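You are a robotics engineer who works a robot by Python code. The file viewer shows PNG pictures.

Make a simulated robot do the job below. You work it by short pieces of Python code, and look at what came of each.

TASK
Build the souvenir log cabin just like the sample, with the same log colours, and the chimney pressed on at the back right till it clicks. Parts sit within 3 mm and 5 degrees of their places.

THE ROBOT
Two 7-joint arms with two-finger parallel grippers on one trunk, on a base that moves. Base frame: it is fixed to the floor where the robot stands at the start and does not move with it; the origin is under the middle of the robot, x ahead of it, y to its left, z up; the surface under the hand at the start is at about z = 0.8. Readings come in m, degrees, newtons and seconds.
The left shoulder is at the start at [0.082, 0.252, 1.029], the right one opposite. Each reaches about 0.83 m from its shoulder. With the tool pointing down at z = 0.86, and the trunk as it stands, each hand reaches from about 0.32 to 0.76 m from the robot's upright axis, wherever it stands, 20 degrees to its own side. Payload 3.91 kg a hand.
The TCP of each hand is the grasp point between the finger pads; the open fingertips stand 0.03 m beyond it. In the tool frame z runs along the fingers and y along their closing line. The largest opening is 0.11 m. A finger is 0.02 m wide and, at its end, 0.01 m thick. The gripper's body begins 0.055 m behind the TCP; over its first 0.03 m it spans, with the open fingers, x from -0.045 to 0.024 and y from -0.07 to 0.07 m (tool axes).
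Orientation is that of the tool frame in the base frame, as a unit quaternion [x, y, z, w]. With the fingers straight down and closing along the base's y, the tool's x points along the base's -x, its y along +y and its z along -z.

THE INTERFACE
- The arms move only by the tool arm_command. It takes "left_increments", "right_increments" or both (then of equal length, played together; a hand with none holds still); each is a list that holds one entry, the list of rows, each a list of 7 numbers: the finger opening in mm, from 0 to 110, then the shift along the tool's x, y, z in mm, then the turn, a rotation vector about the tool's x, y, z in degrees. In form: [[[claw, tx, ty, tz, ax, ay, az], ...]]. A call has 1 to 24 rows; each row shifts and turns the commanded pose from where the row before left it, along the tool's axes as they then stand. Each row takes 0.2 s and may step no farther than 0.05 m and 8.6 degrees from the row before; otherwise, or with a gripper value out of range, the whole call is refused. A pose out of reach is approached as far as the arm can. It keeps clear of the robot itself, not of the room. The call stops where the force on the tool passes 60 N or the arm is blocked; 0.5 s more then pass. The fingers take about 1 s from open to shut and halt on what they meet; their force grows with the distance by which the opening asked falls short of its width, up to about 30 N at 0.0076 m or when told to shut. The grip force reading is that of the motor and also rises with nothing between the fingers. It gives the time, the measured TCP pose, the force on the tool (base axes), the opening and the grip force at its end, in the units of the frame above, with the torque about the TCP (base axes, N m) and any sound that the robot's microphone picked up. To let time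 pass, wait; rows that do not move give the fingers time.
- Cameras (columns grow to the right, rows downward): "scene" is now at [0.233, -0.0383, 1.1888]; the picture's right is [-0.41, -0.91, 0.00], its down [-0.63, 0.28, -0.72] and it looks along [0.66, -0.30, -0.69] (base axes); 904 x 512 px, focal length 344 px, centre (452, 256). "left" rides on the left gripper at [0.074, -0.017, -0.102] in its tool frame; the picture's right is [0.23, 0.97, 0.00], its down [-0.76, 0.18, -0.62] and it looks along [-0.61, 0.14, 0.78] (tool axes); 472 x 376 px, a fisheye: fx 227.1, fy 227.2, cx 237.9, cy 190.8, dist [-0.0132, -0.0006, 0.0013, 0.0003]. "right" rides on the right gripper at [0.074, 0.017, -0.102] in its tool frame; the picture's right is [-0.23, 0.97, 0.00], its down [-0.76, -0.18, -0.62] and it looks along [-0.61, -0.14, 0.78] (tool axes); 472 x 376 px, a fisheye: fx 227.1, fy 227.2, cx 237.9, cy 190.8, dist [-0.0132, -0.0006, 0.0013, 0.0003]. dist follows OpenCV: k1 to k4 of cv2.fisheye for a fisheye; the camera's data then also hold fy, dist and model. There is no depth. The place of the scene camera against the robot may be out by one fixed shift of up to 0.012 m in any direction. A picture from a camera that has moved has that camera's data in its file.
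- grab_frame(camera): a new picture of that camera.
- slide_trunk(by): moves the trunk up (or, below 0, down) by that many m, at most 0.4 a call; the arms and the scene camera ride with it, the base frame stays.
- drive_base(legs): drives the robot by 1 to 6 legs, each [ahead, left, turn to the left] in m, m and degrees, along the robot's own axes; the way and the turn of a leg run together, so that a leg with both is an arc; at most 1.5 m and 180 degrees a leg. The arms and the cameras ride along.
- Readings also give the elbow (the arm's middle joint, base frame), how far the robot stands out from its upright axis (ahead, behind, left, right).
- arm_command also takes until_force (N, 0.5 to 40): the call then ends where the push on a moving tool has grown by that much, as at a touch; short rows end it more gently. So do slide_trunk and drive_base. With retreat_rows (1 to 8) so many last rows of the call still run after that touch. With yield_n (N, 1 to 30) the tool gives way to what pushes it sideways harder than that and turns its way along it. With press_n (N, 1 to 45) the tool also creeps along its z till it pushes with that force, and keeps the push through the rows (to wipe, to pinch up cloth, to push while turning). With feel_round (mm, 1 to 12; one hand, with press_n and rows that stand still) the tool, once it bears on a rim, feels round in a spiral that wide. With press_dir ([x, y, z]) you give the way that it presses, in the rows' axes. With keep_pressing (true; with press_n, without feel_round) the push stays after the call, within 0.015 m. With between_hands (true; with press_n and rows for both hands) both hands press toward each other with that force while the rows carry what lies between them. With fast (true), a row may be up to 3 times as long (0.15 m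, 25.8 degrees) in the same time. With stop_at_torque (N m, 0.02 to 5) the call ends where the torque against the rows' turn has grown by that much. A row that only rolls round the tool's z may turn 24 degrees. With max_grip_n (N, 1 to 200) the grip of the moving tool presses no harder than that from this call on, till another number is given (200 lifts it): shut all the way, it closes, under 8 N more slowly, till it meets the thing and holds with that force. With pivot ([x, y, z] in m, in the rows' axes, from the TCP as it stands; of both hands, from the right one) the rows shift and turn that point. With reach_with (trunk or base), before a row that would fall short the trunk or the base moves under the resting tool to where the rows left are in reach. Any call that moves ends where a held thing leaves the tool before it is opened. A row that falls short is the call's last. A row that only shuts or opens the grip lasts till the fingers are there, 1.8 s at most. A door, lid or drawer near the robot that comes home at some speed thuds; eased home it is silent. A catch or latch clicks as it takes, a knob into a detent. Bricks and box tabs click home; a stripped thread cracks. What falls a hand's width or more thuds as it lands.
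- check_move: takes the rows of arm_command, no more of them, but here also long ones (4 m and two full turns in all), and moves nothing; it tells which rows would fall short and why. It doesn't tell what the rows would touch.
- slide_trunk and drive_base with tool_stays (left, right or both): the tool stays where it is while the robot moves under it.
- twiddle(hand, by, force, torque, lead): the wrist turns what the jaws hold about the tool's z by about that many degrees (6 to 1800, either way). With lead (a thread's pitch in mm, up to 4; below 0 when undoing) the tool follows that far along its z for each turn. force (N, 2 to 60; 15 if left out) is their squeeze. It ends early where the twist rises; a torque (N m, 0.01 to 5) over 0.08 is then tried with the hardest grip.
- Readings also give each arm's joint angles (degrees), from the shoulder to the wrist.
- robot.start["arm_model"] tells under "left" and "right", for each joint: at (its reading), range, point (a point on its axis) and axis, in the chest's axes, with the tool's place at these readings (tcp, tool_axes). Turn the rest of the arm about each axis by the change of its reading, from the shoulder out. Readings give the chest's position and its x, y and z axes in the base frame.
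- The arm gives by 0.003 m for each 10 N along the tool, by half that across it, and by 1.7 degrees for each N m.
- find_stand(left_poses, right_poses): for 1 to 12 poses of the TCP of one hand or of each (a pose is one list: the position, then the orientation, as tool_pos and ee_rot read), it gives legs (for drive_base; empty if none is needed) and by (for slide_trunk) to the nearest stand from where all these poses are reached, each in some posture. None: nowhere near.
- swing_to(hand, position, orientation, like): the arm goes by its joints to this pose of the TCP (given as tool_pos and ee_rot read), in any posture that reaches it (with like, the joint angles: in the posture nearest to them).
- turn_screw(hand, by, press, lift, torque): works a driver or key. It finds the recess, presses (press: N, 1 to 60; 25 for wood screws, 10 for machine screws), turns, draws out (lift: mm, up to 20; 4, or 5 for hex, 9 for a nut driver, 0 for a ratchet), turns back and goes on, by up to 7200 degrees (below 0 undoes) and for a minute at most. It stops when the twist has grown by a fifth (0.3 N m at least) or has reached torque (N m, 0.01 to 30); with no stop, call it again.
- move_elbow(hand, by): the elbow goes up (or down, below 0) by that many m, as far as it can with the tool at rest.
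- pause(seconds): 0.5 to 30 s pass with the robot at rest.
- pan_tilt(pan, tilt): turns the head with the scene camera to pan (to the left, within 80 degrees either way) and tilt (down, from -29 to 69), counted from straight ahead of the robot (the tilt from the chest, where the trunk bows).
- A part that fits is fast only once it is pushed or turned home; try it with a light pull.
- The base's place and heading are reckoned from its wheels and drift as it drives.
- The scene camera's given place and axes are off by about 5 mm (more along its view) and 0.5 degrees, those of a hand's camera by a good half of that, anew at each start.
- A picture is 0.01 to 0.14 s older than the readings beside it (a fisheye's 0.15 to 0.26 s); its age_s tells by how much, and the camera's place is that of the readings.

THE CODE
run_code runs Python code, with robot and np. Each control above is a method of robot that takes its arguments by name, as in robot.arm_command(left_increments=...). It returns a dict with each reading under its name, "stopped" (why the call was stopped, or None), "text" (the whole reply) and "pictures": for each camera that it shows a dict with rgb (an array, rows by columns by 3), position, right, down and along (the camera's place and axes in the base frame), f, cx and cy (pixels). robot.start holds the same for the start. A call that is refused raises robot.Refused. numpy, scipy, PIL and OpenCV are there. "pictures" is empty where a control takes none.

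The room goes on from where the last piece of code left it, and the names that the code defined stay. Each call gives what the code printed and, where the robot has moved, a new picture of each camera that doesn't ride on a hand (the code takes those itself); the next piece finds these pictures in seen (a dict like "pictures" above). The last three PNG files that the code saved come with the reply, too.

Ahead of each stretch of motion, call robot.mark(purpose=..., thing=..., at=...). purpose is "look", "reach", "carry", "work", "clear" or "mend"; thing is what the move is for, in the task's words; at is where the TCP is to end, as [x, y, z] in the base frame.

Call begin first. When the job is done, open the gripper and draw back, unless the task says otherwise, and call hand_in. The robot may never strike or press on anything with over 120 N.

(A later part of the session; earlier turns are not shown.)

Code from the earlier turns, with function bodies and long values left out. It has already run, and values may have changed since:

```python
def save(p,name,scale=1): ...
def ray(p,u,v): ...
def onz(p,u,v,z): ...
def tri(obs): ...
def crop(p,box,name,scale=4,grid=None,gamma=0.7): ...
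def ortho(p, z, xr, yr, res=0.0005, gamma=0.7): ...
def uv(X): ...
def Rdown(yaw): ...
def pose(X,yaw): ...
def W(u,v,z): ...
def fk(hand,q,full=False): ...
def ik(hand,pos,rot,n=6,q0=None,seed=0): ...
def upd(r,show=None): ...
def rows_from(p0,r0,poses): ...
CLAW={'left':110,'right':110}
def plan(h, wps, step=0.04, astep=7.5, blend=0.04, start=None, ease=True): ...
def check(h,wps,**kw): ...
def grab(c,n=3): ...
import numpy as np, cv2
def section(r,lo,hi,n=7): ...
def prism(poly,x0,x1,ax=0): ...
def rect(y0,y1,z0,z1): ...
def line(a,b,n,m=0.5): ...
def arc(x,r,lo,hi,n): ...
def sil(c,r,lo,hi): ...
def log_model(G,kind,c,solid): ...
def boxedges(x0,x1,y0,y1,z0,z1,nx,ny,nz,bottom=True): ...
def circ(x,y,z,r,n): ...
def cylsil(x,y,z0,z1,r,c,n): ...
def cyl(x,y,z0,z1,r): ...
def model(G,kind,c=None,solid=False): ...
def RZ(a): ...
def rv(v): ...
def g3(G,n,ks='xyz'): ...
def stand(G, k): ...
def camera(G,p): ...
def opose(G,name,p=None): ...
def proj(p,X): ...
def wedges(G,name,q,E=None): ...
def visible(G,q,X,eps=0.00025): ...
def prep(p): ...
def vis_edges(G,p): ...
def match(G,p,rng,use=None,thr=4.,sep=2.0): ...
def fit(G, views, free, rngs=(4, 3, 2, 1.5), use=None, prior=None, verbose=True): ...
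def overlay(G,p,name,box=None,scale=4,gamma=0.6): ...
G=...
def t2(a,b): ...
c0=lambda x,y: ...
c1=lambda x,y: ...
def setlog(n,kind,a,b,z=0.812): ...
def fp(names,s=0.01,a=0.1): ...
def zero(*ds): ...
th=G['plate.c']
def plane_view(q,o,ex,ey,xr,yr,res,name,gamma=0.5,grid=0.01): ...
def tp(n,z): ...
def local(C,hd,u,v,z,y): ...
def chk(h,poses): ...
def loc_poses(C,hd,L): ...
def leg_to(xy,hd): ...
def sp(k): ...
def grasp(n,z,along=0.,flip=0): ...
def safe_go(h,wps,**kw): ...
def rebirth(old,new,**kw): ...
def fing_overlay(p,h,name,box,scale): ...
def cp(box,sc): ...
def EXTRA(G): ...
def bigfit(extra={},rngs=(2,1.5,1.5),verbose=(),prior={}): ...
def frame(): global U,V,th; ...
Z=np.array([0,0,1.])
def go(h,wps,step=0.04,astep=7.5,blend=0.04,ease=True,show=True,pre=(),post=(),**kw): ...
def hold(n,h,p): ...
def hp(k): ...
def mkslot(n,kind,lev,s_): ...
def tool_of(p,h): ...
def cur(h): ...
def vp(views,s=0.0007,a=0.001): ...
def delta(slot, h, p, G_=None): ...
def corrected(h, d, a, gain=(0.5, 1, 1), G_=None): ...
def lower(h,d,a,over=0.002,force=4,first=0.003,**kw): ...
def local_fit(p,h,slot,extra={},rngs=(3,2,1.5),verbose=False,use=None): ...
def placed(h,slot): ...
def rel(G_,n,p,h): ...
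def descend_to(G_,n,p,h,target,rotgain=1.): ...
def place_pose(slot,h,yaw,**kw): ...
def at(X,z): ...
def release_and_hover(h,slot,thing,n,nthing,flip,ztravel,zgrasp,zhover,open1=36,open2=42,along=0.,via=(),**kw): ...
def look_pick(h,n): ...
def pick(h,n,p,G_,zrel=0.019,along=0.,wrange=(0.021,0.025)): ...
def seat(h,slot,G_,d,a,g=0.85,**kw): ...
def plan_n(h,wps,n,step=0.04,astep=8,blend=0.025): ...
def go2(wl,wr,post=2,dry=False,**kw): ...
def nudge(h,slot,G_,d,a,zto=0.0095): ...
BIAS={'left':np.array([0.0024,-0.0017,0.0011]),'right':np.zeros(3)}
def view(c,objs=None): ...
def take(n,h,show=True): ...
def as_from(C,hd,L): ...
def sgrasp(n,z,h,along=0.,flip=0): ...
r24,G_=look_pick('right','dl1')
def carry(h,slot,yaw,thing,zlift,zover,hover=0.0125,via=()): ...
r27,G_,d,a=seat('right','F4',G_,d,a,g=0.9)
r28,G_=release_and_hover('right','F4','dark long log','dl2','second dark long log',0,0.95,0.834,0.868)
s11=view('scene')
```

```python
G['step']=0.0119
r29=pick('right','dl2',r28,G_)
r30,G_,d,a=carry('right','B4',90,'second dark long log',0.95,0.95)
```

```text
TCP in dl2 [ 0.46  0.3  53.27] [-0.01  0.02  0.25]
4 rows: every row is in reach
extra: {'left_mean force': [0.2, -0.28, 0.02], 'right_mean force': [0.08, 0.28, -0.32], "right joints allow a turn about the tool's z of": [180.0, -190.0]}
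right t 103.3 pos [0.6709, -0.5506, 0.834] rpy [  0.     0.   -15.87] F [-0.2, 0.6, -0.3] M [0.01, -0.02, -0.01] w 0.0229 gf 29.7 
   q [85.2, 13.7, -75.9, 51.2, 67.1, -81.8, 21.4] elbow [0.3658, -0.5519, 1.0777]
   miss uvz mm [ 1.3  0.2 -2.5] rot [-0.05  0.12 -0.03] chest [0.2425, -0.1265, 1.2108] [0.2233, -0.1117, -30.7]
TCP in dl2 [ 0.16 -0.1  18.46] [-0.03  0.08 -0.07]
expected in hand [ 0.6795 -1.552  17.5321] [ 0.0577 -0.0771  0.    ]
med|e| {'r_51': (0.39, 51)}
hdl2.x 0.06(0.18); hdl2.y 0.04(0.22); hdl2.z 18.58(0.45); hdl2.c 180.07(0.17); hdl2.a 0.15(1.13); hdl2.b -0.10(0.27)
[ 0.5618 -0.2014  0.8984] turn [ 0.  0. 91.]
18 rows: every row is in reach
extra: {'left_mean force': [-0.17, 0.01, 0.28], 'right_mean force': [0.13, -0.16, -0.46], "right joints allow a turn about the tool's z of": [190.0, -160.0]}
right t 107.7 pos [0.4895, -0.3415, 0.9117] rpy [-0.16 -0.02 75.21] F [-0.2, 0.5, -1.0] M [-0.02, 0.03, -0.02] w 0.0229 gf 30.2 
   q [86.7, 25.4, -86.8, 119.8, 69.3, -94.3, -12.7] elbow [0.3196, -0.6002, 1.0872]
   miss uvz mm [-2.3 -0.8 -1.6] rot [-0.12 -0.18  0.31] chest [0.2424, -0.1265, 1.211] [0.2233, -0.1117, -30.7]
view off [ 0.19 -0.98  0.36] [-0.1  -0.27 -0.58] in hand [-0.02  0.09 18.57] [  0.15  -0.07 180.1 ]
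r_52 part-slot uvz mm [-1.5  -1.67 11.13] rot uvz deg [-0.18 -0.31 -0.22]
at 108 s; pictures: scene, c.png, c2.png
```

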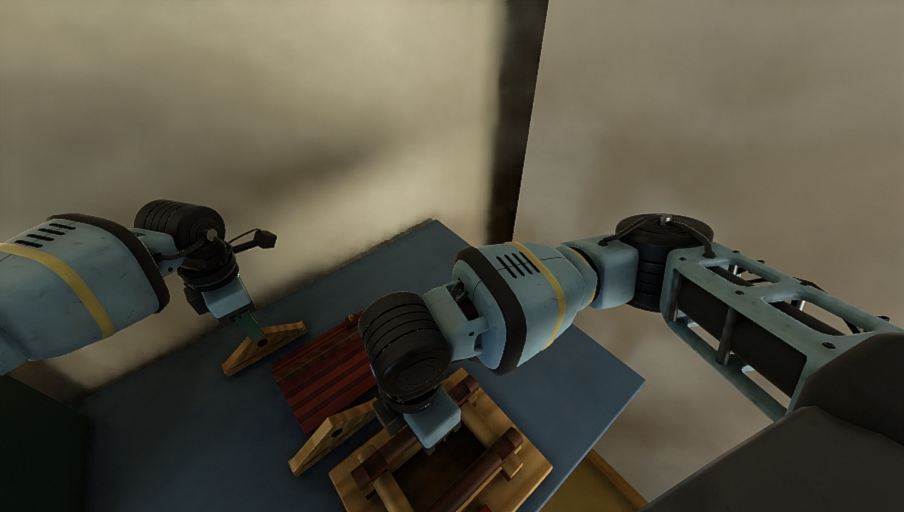

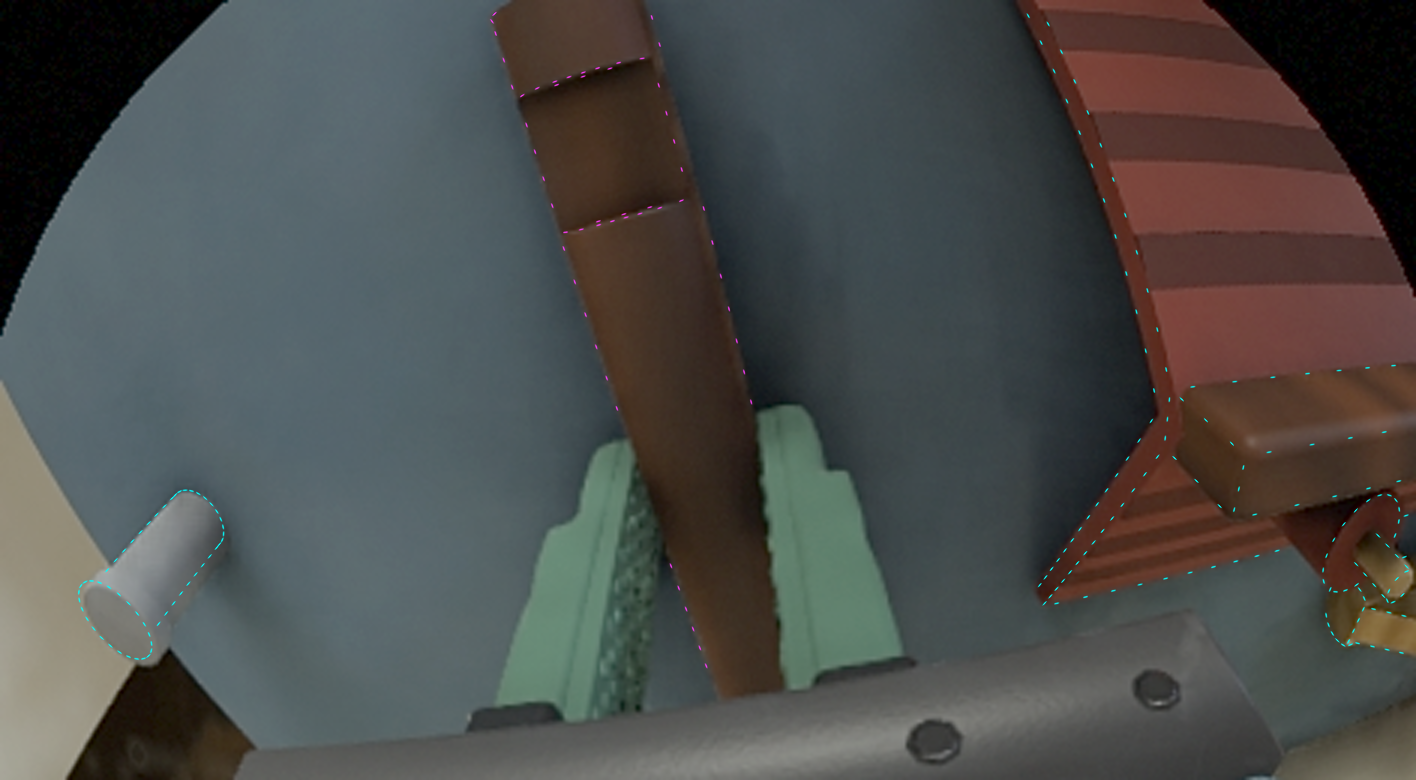

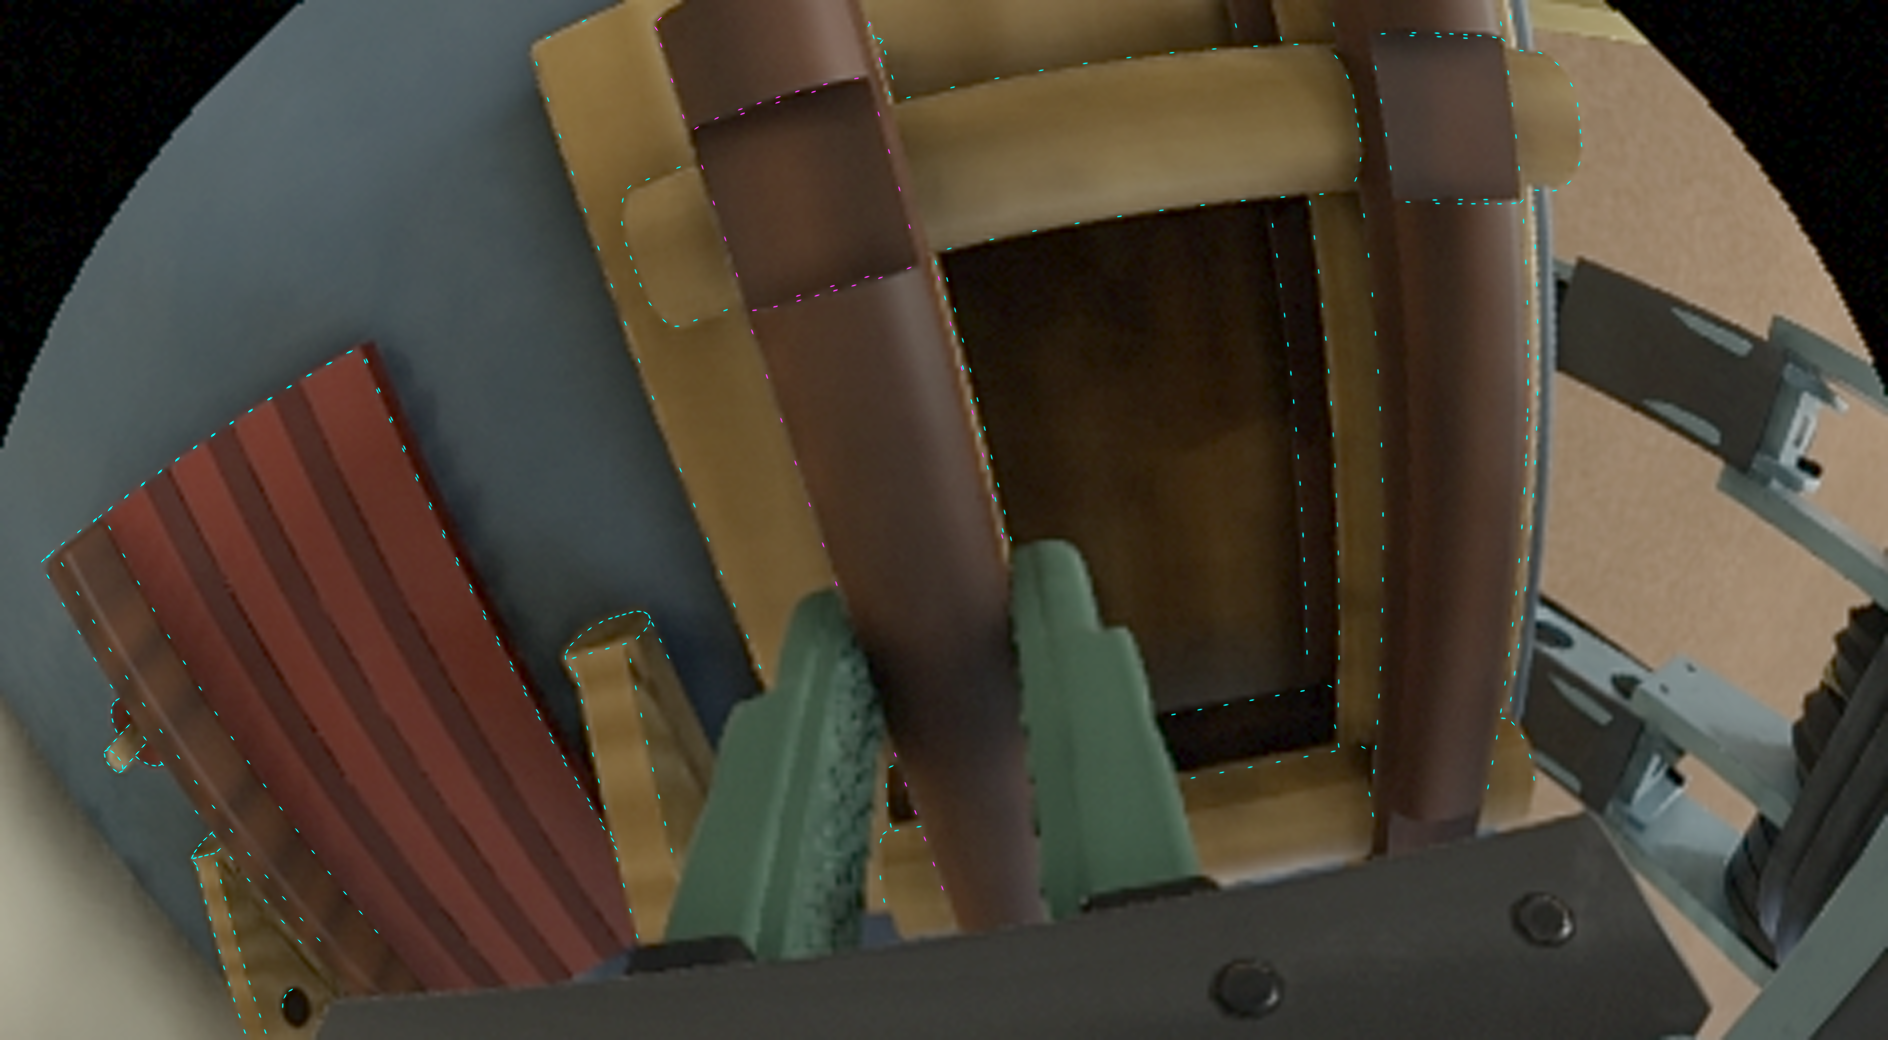

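```python
G_,d,a=local_fit(r30,'right','B4',rngs=(3,2,2,1.5,1.5,1),use=['plate','R3','L3','F4','F2','B2','sf','hdl2'])
r31,G_,d,a=seat('right','B4',G_,d,a,g=0.9)
```

```text
view off [ 0.46 -0.78 -0.31] [-0.13 -0.1  -0.38] in hand [-0.03  0.07 18.57] [  0.15  -0.08 180.1 ]
r_52 part-slot uvz mm [-1.83 -1.48 10.32] rot uvz deg [-0.25 -0.16 -0.03]
extra: {'left_mean force': [-0.37, 0.12, 0.69], 'right_mean force': [-0.29, 0.42, -0.59], "right joints allow a turn about the tool's z of": [190.0, -160.0]}
right t 109.2 pos [0.4923, -0.3414, 0.8989] rpy [ 0.    0.   75.05] F [-0.7, 0.6, -0.8] M [0.02, 0.01, -0.03] w 0.0229 gf 29.8 
   q [85.8, 24.9, -87.7, 118.4, 67.9, -93.3, -13.3] elbow [0.3208, -0.5977, 1.0838]
   miss uvz mm [ 0.5 -0.6  2. ] rot [ 0.05 -0.1  -0.15] chest [0.2423, -0.1265, 1.211] [0.2233, -0.1117, -30.7]
view off [1.17 0.22 0.11] [-0.01 -0.15 -0.04] in hand [ 0.    0.08 18.57] [  0.15  -0.09 180.08]
r_53 part-slot uvz mm [0.38 0.7  0.57] rot uvz deg [ 0.03 -0.16  0.17]
at 109 s; pictures: scene, c2.png
```

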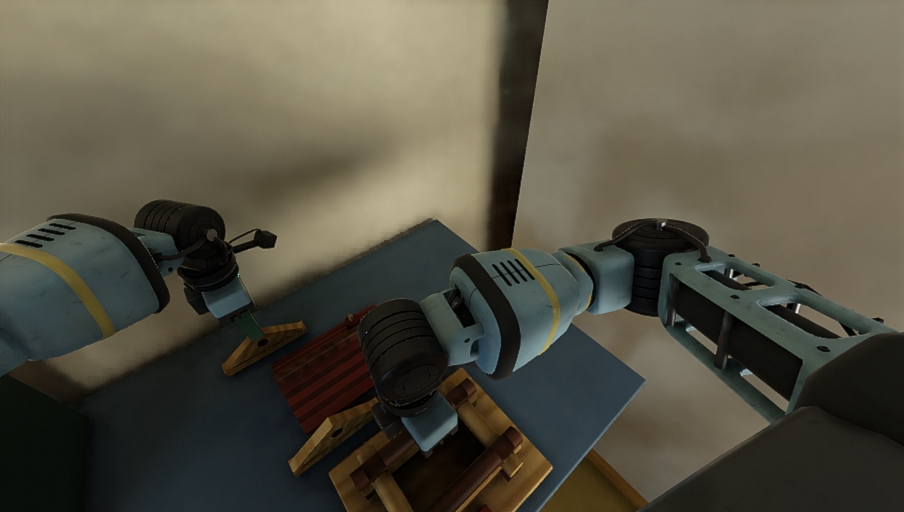

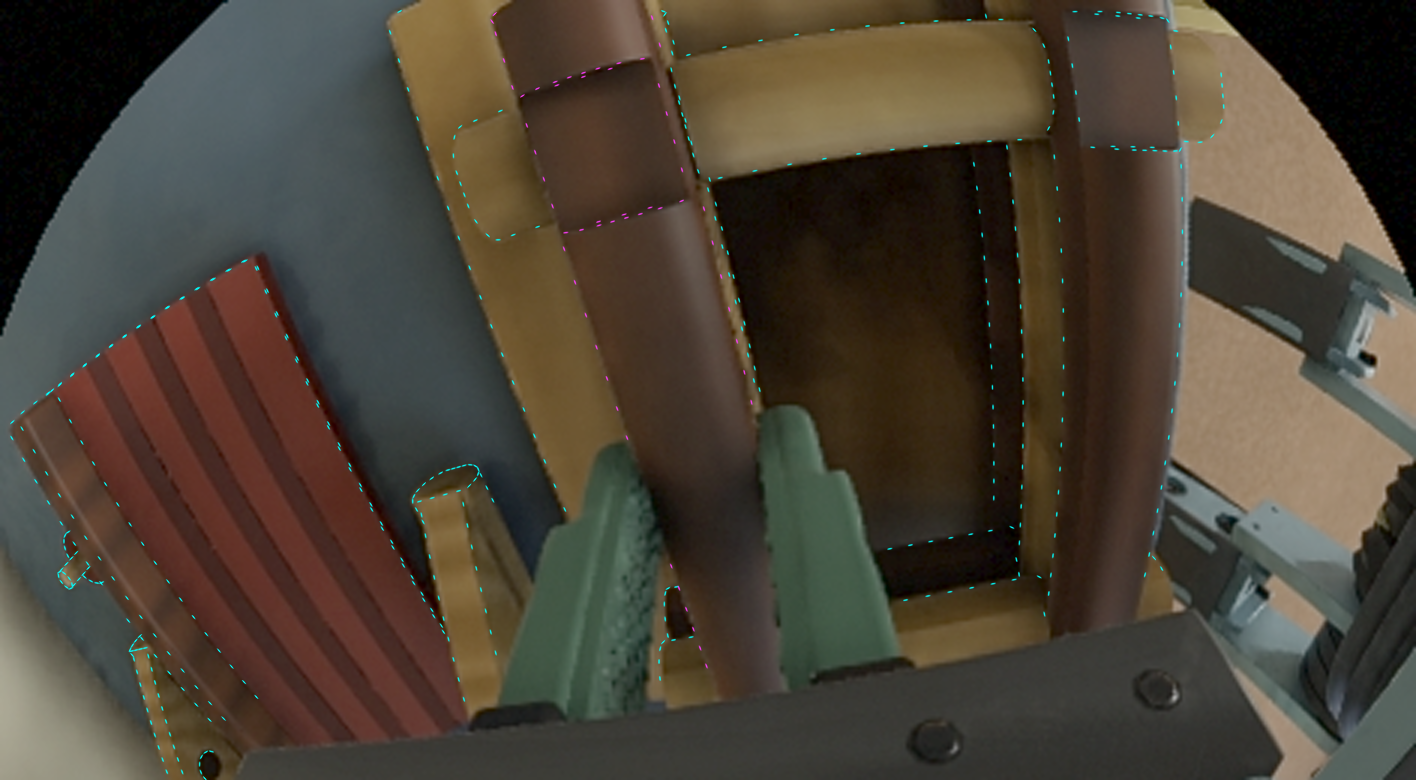

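```python
r32,G_=release_and_hover('right','B4','second dark long log','g1','gable',0,0.95,0.855,0.908,open2=36)
```

```text
turn [ 0.  0. -0.]
7 rows: every row is in reach
extra: {'left_mean force': [0.24, 0.05, -0.02], 'right_mean force': [-0.51, 0.59, -0.31], "right joints allow a turn about the tool's z of": [190.0, -160.0]}
   miss uvz mm [ 0.4 -0.2  0. ] rot [ 0.01 -0.02 -0.01] chest [0.2424, -0.1265, 1.211] [0.2233, -0.1117, -30.7]
extra: {'left_mean force': [-0.02, -0.31, 0.17], 'right_mean force': [-0.23, 0.06, -0.13], "right joints allow a turn about the tool's z of": [200.0, -150.0]}
right t 111.7 pos [0.6071, -0.2784, 0.9083] rpy [ 0.2  -0.3  75.05] F [0.0, 0.2, 0.1] M [0.01, -0.01, -0.01] w 0.0358 gf 0.1 
   q [89.9, 4.7, -86.3, 90.3, 71.3, -91.9, -21.0] elbow [0.4011, -0.5116, 1.0963]
   miss uvz mm [0.2 1.5 1.6] rot [ 0.26  0.06 -0.02] chest [0.2427, -0.1253, 1.21] [0.2233, -0.1117, -30.7]
med|e| {'r_54': (0.35, 511)}
r_54.x 0.08(0.22); r_54.y -1.55(0.27); r_54.z -0.56(0.16); r_54.a 0.06(0.08); r_54.b 0.03(0.05); r_54.c 0.03(0.04); g1.x 606.69(0.15); g1.y -278.76(0.24); g1.c 74.96(0.15)
TCP in g1 [ 0.58 -0.34 93.32] [ 0.11 -0.31  0.1 ]
at 112 s; pictures: scene, c2.png
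```

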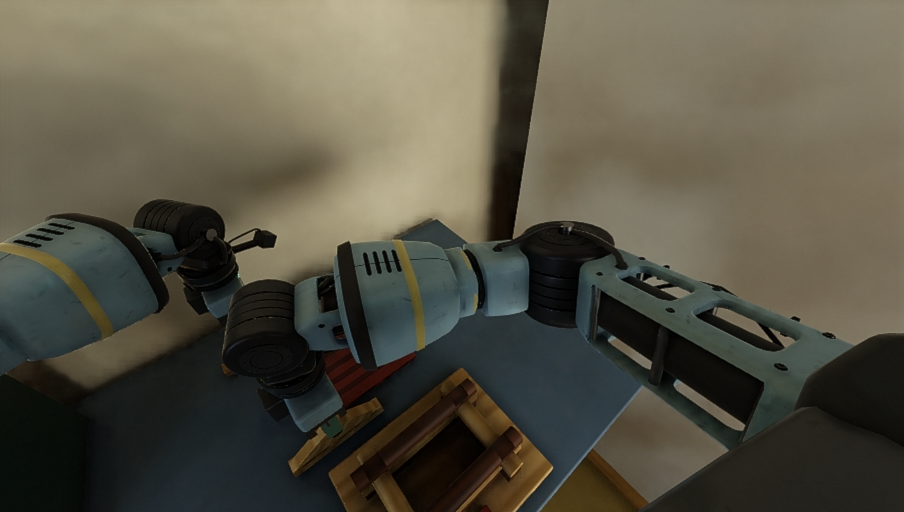

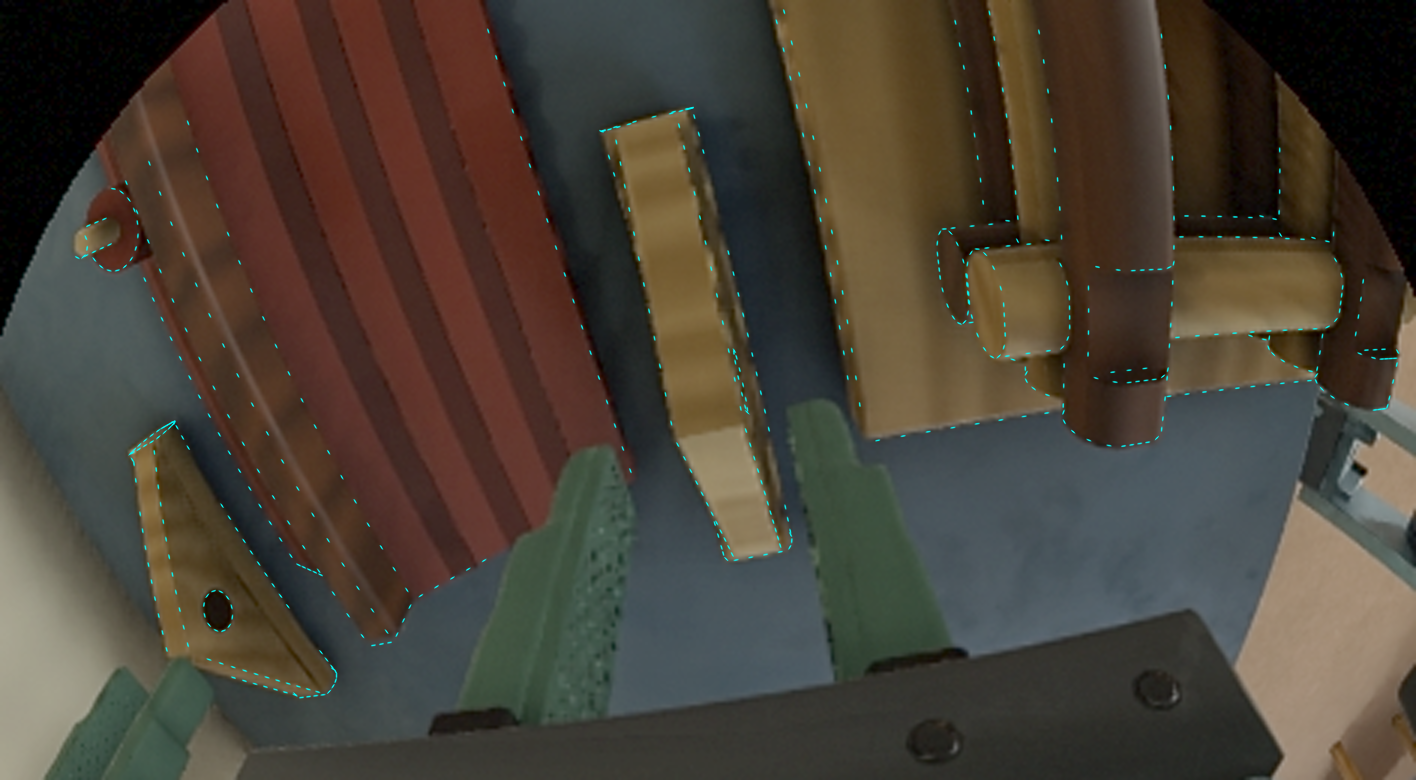

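```python
r33=pick('right','g1',r32,G_,zrel=0.041,wrange=(0.013,0.021))
r34,G_,d,a=carry('right','R5',0,'gable',0.98,0.975)
```

```text
TCP in g1 [ 0.58 -0.34 93.32] [ 0.11 -0.31  0.1 ]
5 rows: every row is in reach
extra: {'left_mean force': [-0.1, -0.1, -0.27], 'right_mean force': [0.0, 0.02, 0.54], "right joints allow a turn about the tool's z of": [220.0, -150.0]}
right t 113.6 pos [0.6067, -0.2785, 0.8555] rpy [ 0.14  0.18 74.89] F [0.8, -0.3, -0.1] M [0.0, -0.04, 0.04] w 0.0153 gf 30.4 
   q [85.6, 3.9, -89.6, 86.2, 66.8, -87.5, -22.7] elbow [0.3981, -0.5025, 1.0706]
   miss uvz mm [-0.5  0.5 -2.6] rot [-0.06  0.06 -0.18] chest [0.2426, -0.1253, 1.2101] [0.2233, -0.1117, -30.7]
TCP in g1 [ 0.51 -0.83 39.92] [-0.    0.1  -0.18]
expected in hand [ 1.8261 -0.9118 38.8701] [-0.0128 -0.1099 -0.    ]
med|e| {'r_55': (0.29, 49)}
hg1.x 0.50(0.19); hg1.y 0.23(0.18); hg1.z 40.26(0.42); hg1.c -179.95(0.15); hg1.a -0.50(0.42); hg1.b -0.10(0.27)
[ 0.5175 -0.2714  0.9319] turn [ -0.  -0. -90.]
17 rows: every row is in reach
extra: {'left_mean force': [0.06, 0.44, 0.12], 'right_mean force': [-0.05, -0.03, -0.88], "right joints allow a turn about the tool's z of": [100.0, -250.0]}
right t 117.7 pos [0.4321, -0.3995, 0.9457] rpy [ -0.36   0.07 -15.17] F [0.1, -0.4, -0.9] M [0.0, 0.01, -0.01] w 0.0153 gf 29.5 
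   q [85.6, 39.8, -79.9, 132.5, 73.5, -98.5, 74.5] elbow [0.2509, -0.6453, 1.1007]
   miss uvz mm [ 3.2 -2.1  1.4] rot [-0.48 -0.02 -0.12] chest [0.2432, -0.1258, 1.2112] [0.2233, -0.1117, -30.7]
view off [ 0.1  -0.25  0.18] [ 0.01 -0.03 -0.19] in hand [ 0.18  0.18 40.31] [  -0.5    -0.12 -179.96]
r_56 part-slot uvz mm [ 2.8  -2.67 13.86] rot uvz deg [-0.96 -0.06 -0.32]
at 118 s; pictures: scene, c.png, c2.png
```

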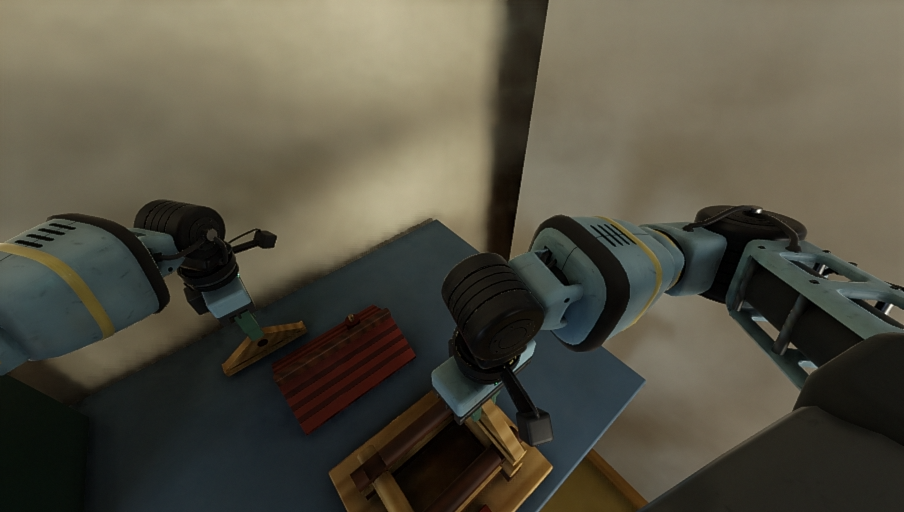

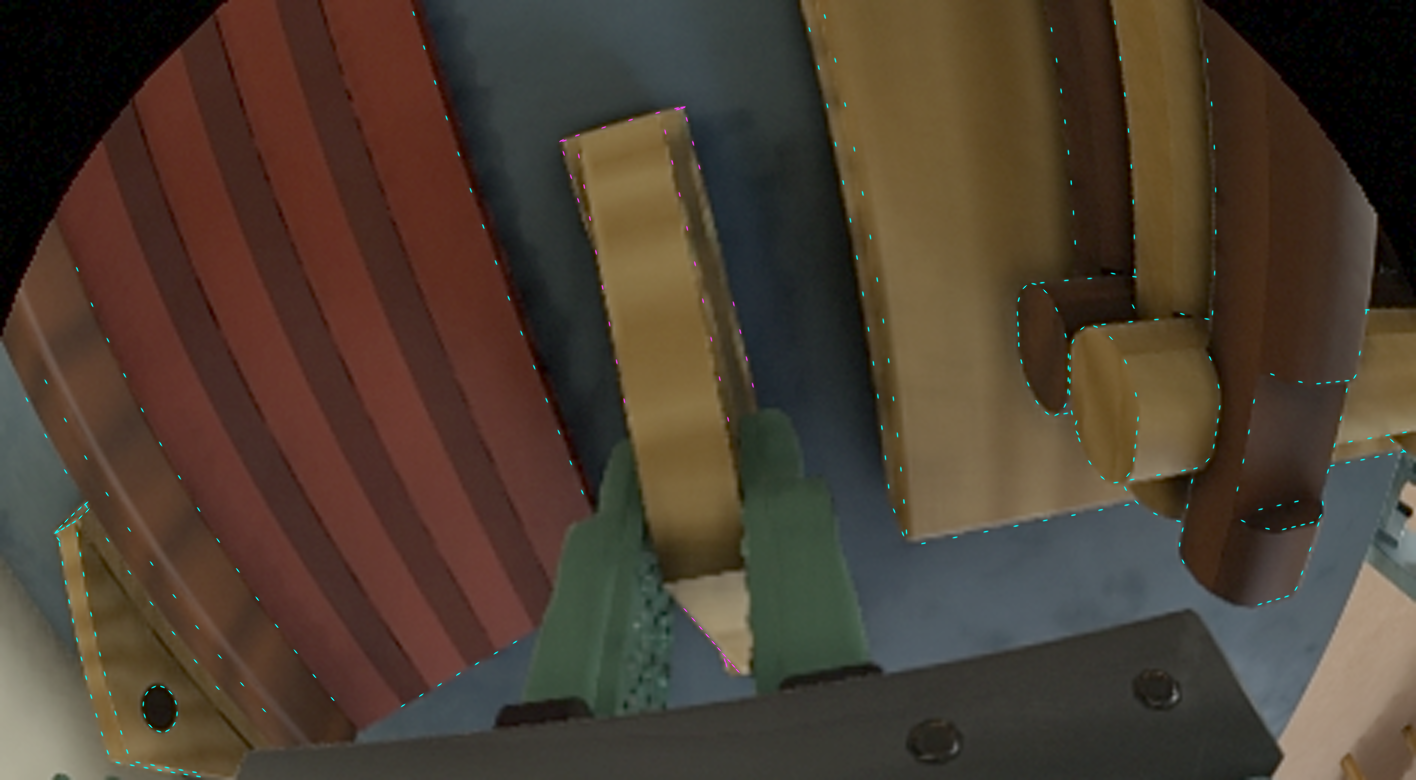

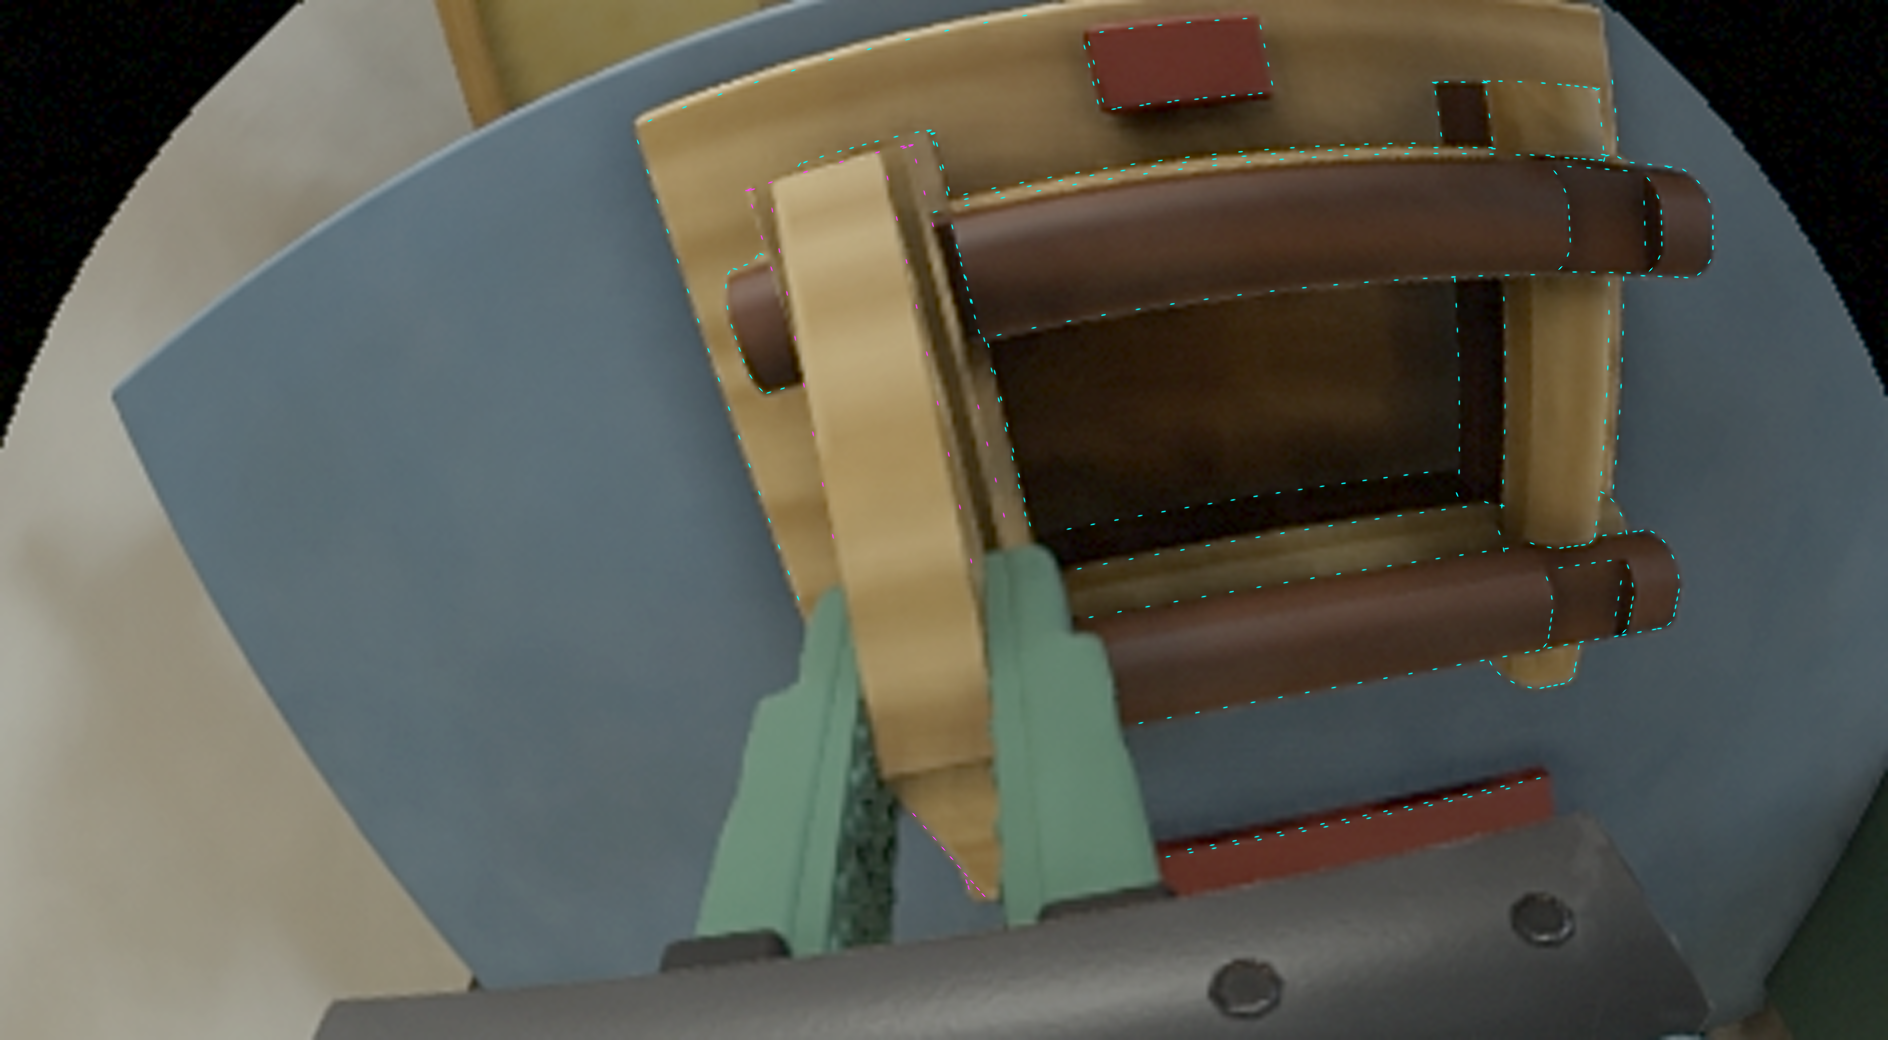

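```python
r35,G_,d,a=seat('right','R5',G_,d,a,g=0.9)
```

```text
STOPPED: stopped in row 8 (right hand): the force on the tool changed by as much as was asked; the commanded pose now lies on the row's line, as far along as the tool got
extra: {'left_mean force': [1.3, -0.18, 0.08], 'right_mean force': [-0.48, -0.49, 4.96], "right joints allow a turn about the tool's z of": [100.0, -250.0], 'stopped in row 8 (right hand)': "the force on the tool changed by as much as was asked; the commanded pose now lies on the row's line, as far along as the tool got"}
right t 119.8 pos [0.4302, -0.3956, 0.9314] rpy [  0.33   0.16 -15.17] F [0.4, 0.4, 1.6] M [-0.02, 0.0, 0.0] w 0.0153 gf 30.2 
   q [83.8, 39.9, -80.9, 132.3, 71.1, -97.0, 74.1] elbow [0.2482, -0.6439, 1.0913]
   miss uvz mm [-1.5  0.7  0.9] rot [ 0.42  0.06 -0.16] chest [0.2431, -0.1258, 1.2112] [0.2233, -0.1117, -30.7]
view off [ 0.79 -1.05  0.4 ] [ 0.03 -0.1  -0.12] in hand [ 0.13  0.14 40.31] [  -0.5    -0.12 -179.94]
r_57 part-slot uvz mm [-0.14  0.31 -0.81] rot uvz deg [-0.17 -0.02 -0.17]
at 120 s; pictures: scene, c2.png
```

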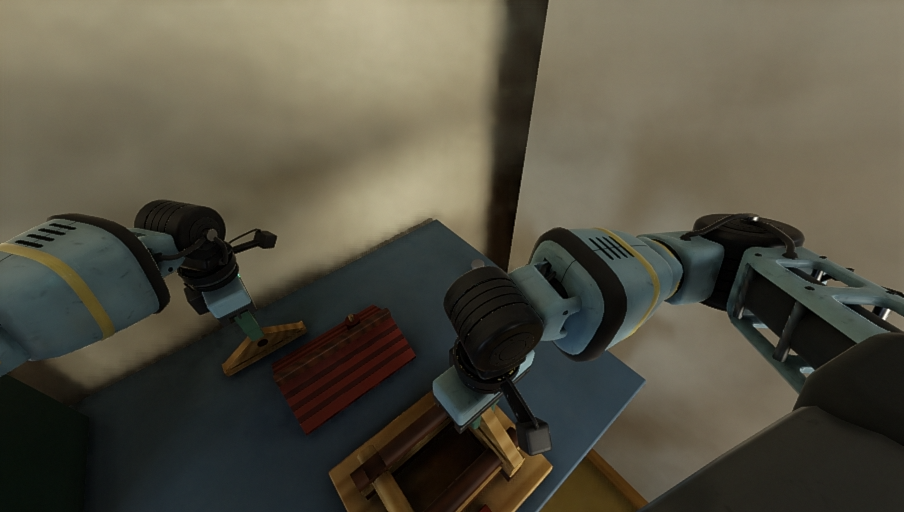

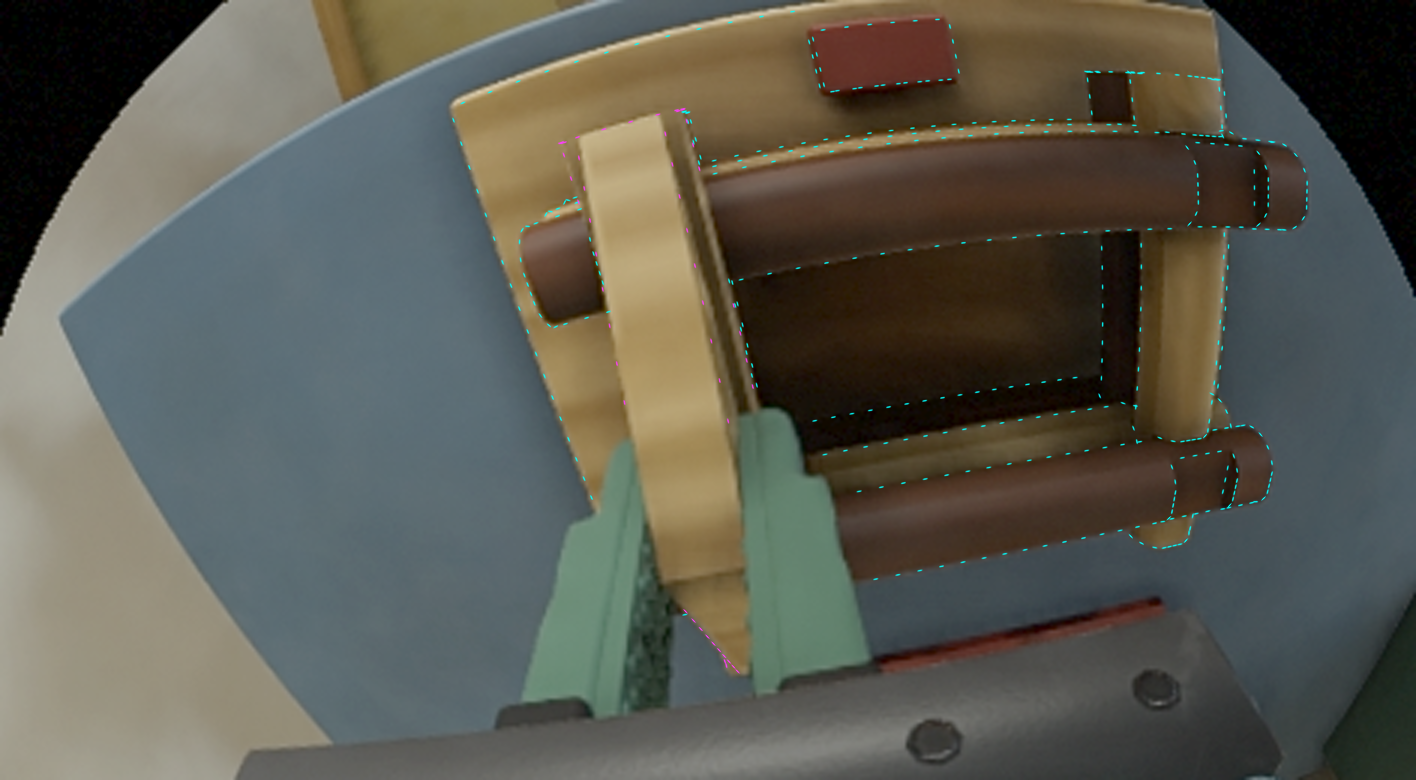

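```python
G['step']=0.0118
l14=view('left'); G_=dict(G); fit(G_,[l14],vp([l14],0.004,0.003),rngs=(6,5,4,3)); fit(G_,[l14],{**vp([l14],0.002,0.002),**fp(['g2'],0.002,0.01)},rngs=(4,3,2,1.5)); overlay(G_,l14,'c2.png',None,3); rel(G_,'g2',l14,'left');
```

```text
med|e| {'l_58': (0.4, 268)}
l_58.x -2.63(0.32); l_58.y 1.12(0.50); l_58.z 0.60(0.36); l_58.a 0.07(0.14); l_58.b -0.10(0.10); l_58.c 0.11(0.05)
med|e| {'l_58': (0.27, 243)}
l_58.x -3.00(0.35); l_58.y 0.96(0.52); l_58.z 0.21(0.43); l_58.a 0.10(0.10); l_58.b -0.08(0.08); l_58.c 0.06(0.07); g2.x 832.22(0.26); g2.y -304.53(0.43); g2.c 74.35(0.17)
TCP in g2 [-0.4   4.25 91.31] [0.21 0.13 0.29]
at 120 s; pictures: c2.png
```

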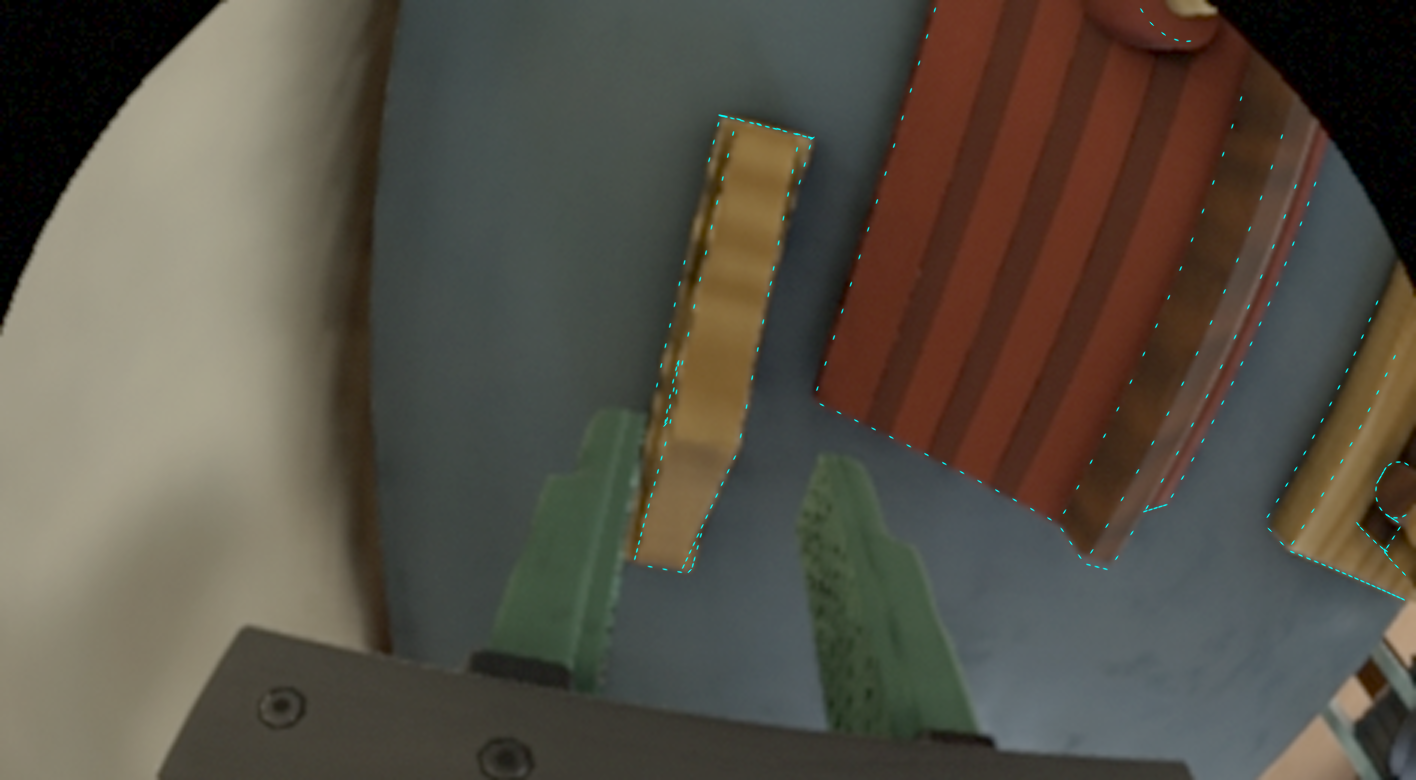

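```python
for q in 'xyc': G['g2.'+q]=G_['g2.'+q]
Xl,Ql=descend_to(G_,'g2',l14,'left',(0,0,0.041)); pl,_=cur('left')
p0,q0_=cur('right'); Xr=W(0.765,-0.36,0.96); Qr=Rdown(np.degrees(th)+90)
wr=[(at(p0,1.005),q0_,32),(Xr,Qr,32)]; wl=[(at(Xl,pl[2]-0.01),Ql,36),(Xl,Ql,36)]
CLAW['right']=32; go2(wl,wr,dry=True)
robot.mark(purpose='clear',thing='gable',at=at(p0,1.005).tolist())
go('right',[],pre=[32],show=False); placed('right','R5')
robot.mark(purpose='reach',thing='second gable',at=Xl.tolist())
go2(wl,wr,post=0)
BIAS['left']=np.array([-0.002,0.0005,0.0003])
l15,G_=look_pick('left','g2'); d,a=rel(G_,'g2',l15,'left')
assert abs(d[1])<0.003
go('left',[],pre=[0]); l16=take('g2','left'); r36=view('right'); overlay(G,r36,'c2.png',None,4)
```

```text
TCP in g2 [-0.4   4.25 91.31] [0.21 0.13 0.29]
15 every row is in reach
extra: {'left_mean force': [0.02, -0.07, 0.02], 'right_mean force': [-0.19, -0.16, 0.16], "right joints allow a turn about the tool's z of": [100.0, -250.0]}
   miss uvz mm [-0.1 -0.  -0. ] rot [-0.    0.01  0.  ] chest [0.2431, -0.1259, 1.2112] [0.2233, -0.1117, -30.7]
15 every row is in reach
extra: {"left joints allow a turn about the tool's z of": [130.0, -210.0], "right joints allow a turn about the tool's z of": [230.0, -110.0]}
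left t 123.7 pos [0.8336, -0.3049, 0.8576] rpy [ 0.23  0.11 74.47] F [-0.8, -0.8, 0.2] M [-0.04, -0.03, -0.01] w 0.0359 gf 0.1 
   q [96.6, 12.2, -97.9, 46.4, -91.3, 74.2, -39.7] elbow [0.6855, -0.0505, 1.1294]
left miss [-0.8 -1.5 -0.2] [96.6, 12.2, -97.9, 46.4, -91.3, 74.2, -39.7] [0.6751 0.1291 1.1294]
right miss [-1.2  0.5  0. ] [98.6, 24.1, -82.4, 71.8, 80.2, -90.1, -58.7] [ 0.4904 -0.4968  1.1535]
med|e| {'l_59': (0.32, 168)}
l_59.x -1.93(0.33); l_59.y 1.34(0.44); l_59.z 1.37(0.29); l_59.a 0.03(0.10); l_59.b -0.07(0.09); l_59.c 0.00(0.09); g2.x 832.12(0.23); g2.y -305.05(0.40); g2.c 74.23(0.16)
TCP in g2 [-0.41 -0.21 41.91] [0.15 0.17 0.23]
TCP in g2 [-0.41 -0.21 41.91] [0.15 0.17 0.23]
extra: {'left_mean force': [-0.08, -0.07, 0.07], 'right_mean force': [0.04, 0.08, 0.41], "left joints allow a turn about the tool's z of": [130.0, -210.0]}
left t 124.5 pos [0.8337, -0.3046, 0.8574] rpy [ 0.16  0.02 73.99] F [0.4, -0.4, -0.1] M [0.0, 0.0, -0.04] w 0.0154 gf 30.2 
   q [96.6, 12.2, -97.9, 46.4, -91.4, 74.3, -40.1] elbow [0.6855, -0.0449, 1.1313]
   miss uvz mm [-0.4  2.8 -0.8] rot [ 0.03  0.02 -0.53] chest [0.243, -0.1258, 1.2117] [0.2233, -0.1117, -30.7]
TCP in g2 [-0.48  0.28 40.82] [ 0.22  0.19 -0.4 ]
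expected in hand [ 0.939   1.7944 39.7571] [-0.2327 -0.1837 -0.0004]
med|e| {'l_60': (0.26, 51)}
hg2.x -0.55(0.14); hg2.y -0.18(0.22); hg2.z 41.12(0.43); hg2.c -180.08(0.17); hg2.a 0.04(0.55); hg2.b -0.14(0.27)
at 125 s; pictures: scene, c.png, c2.png
```

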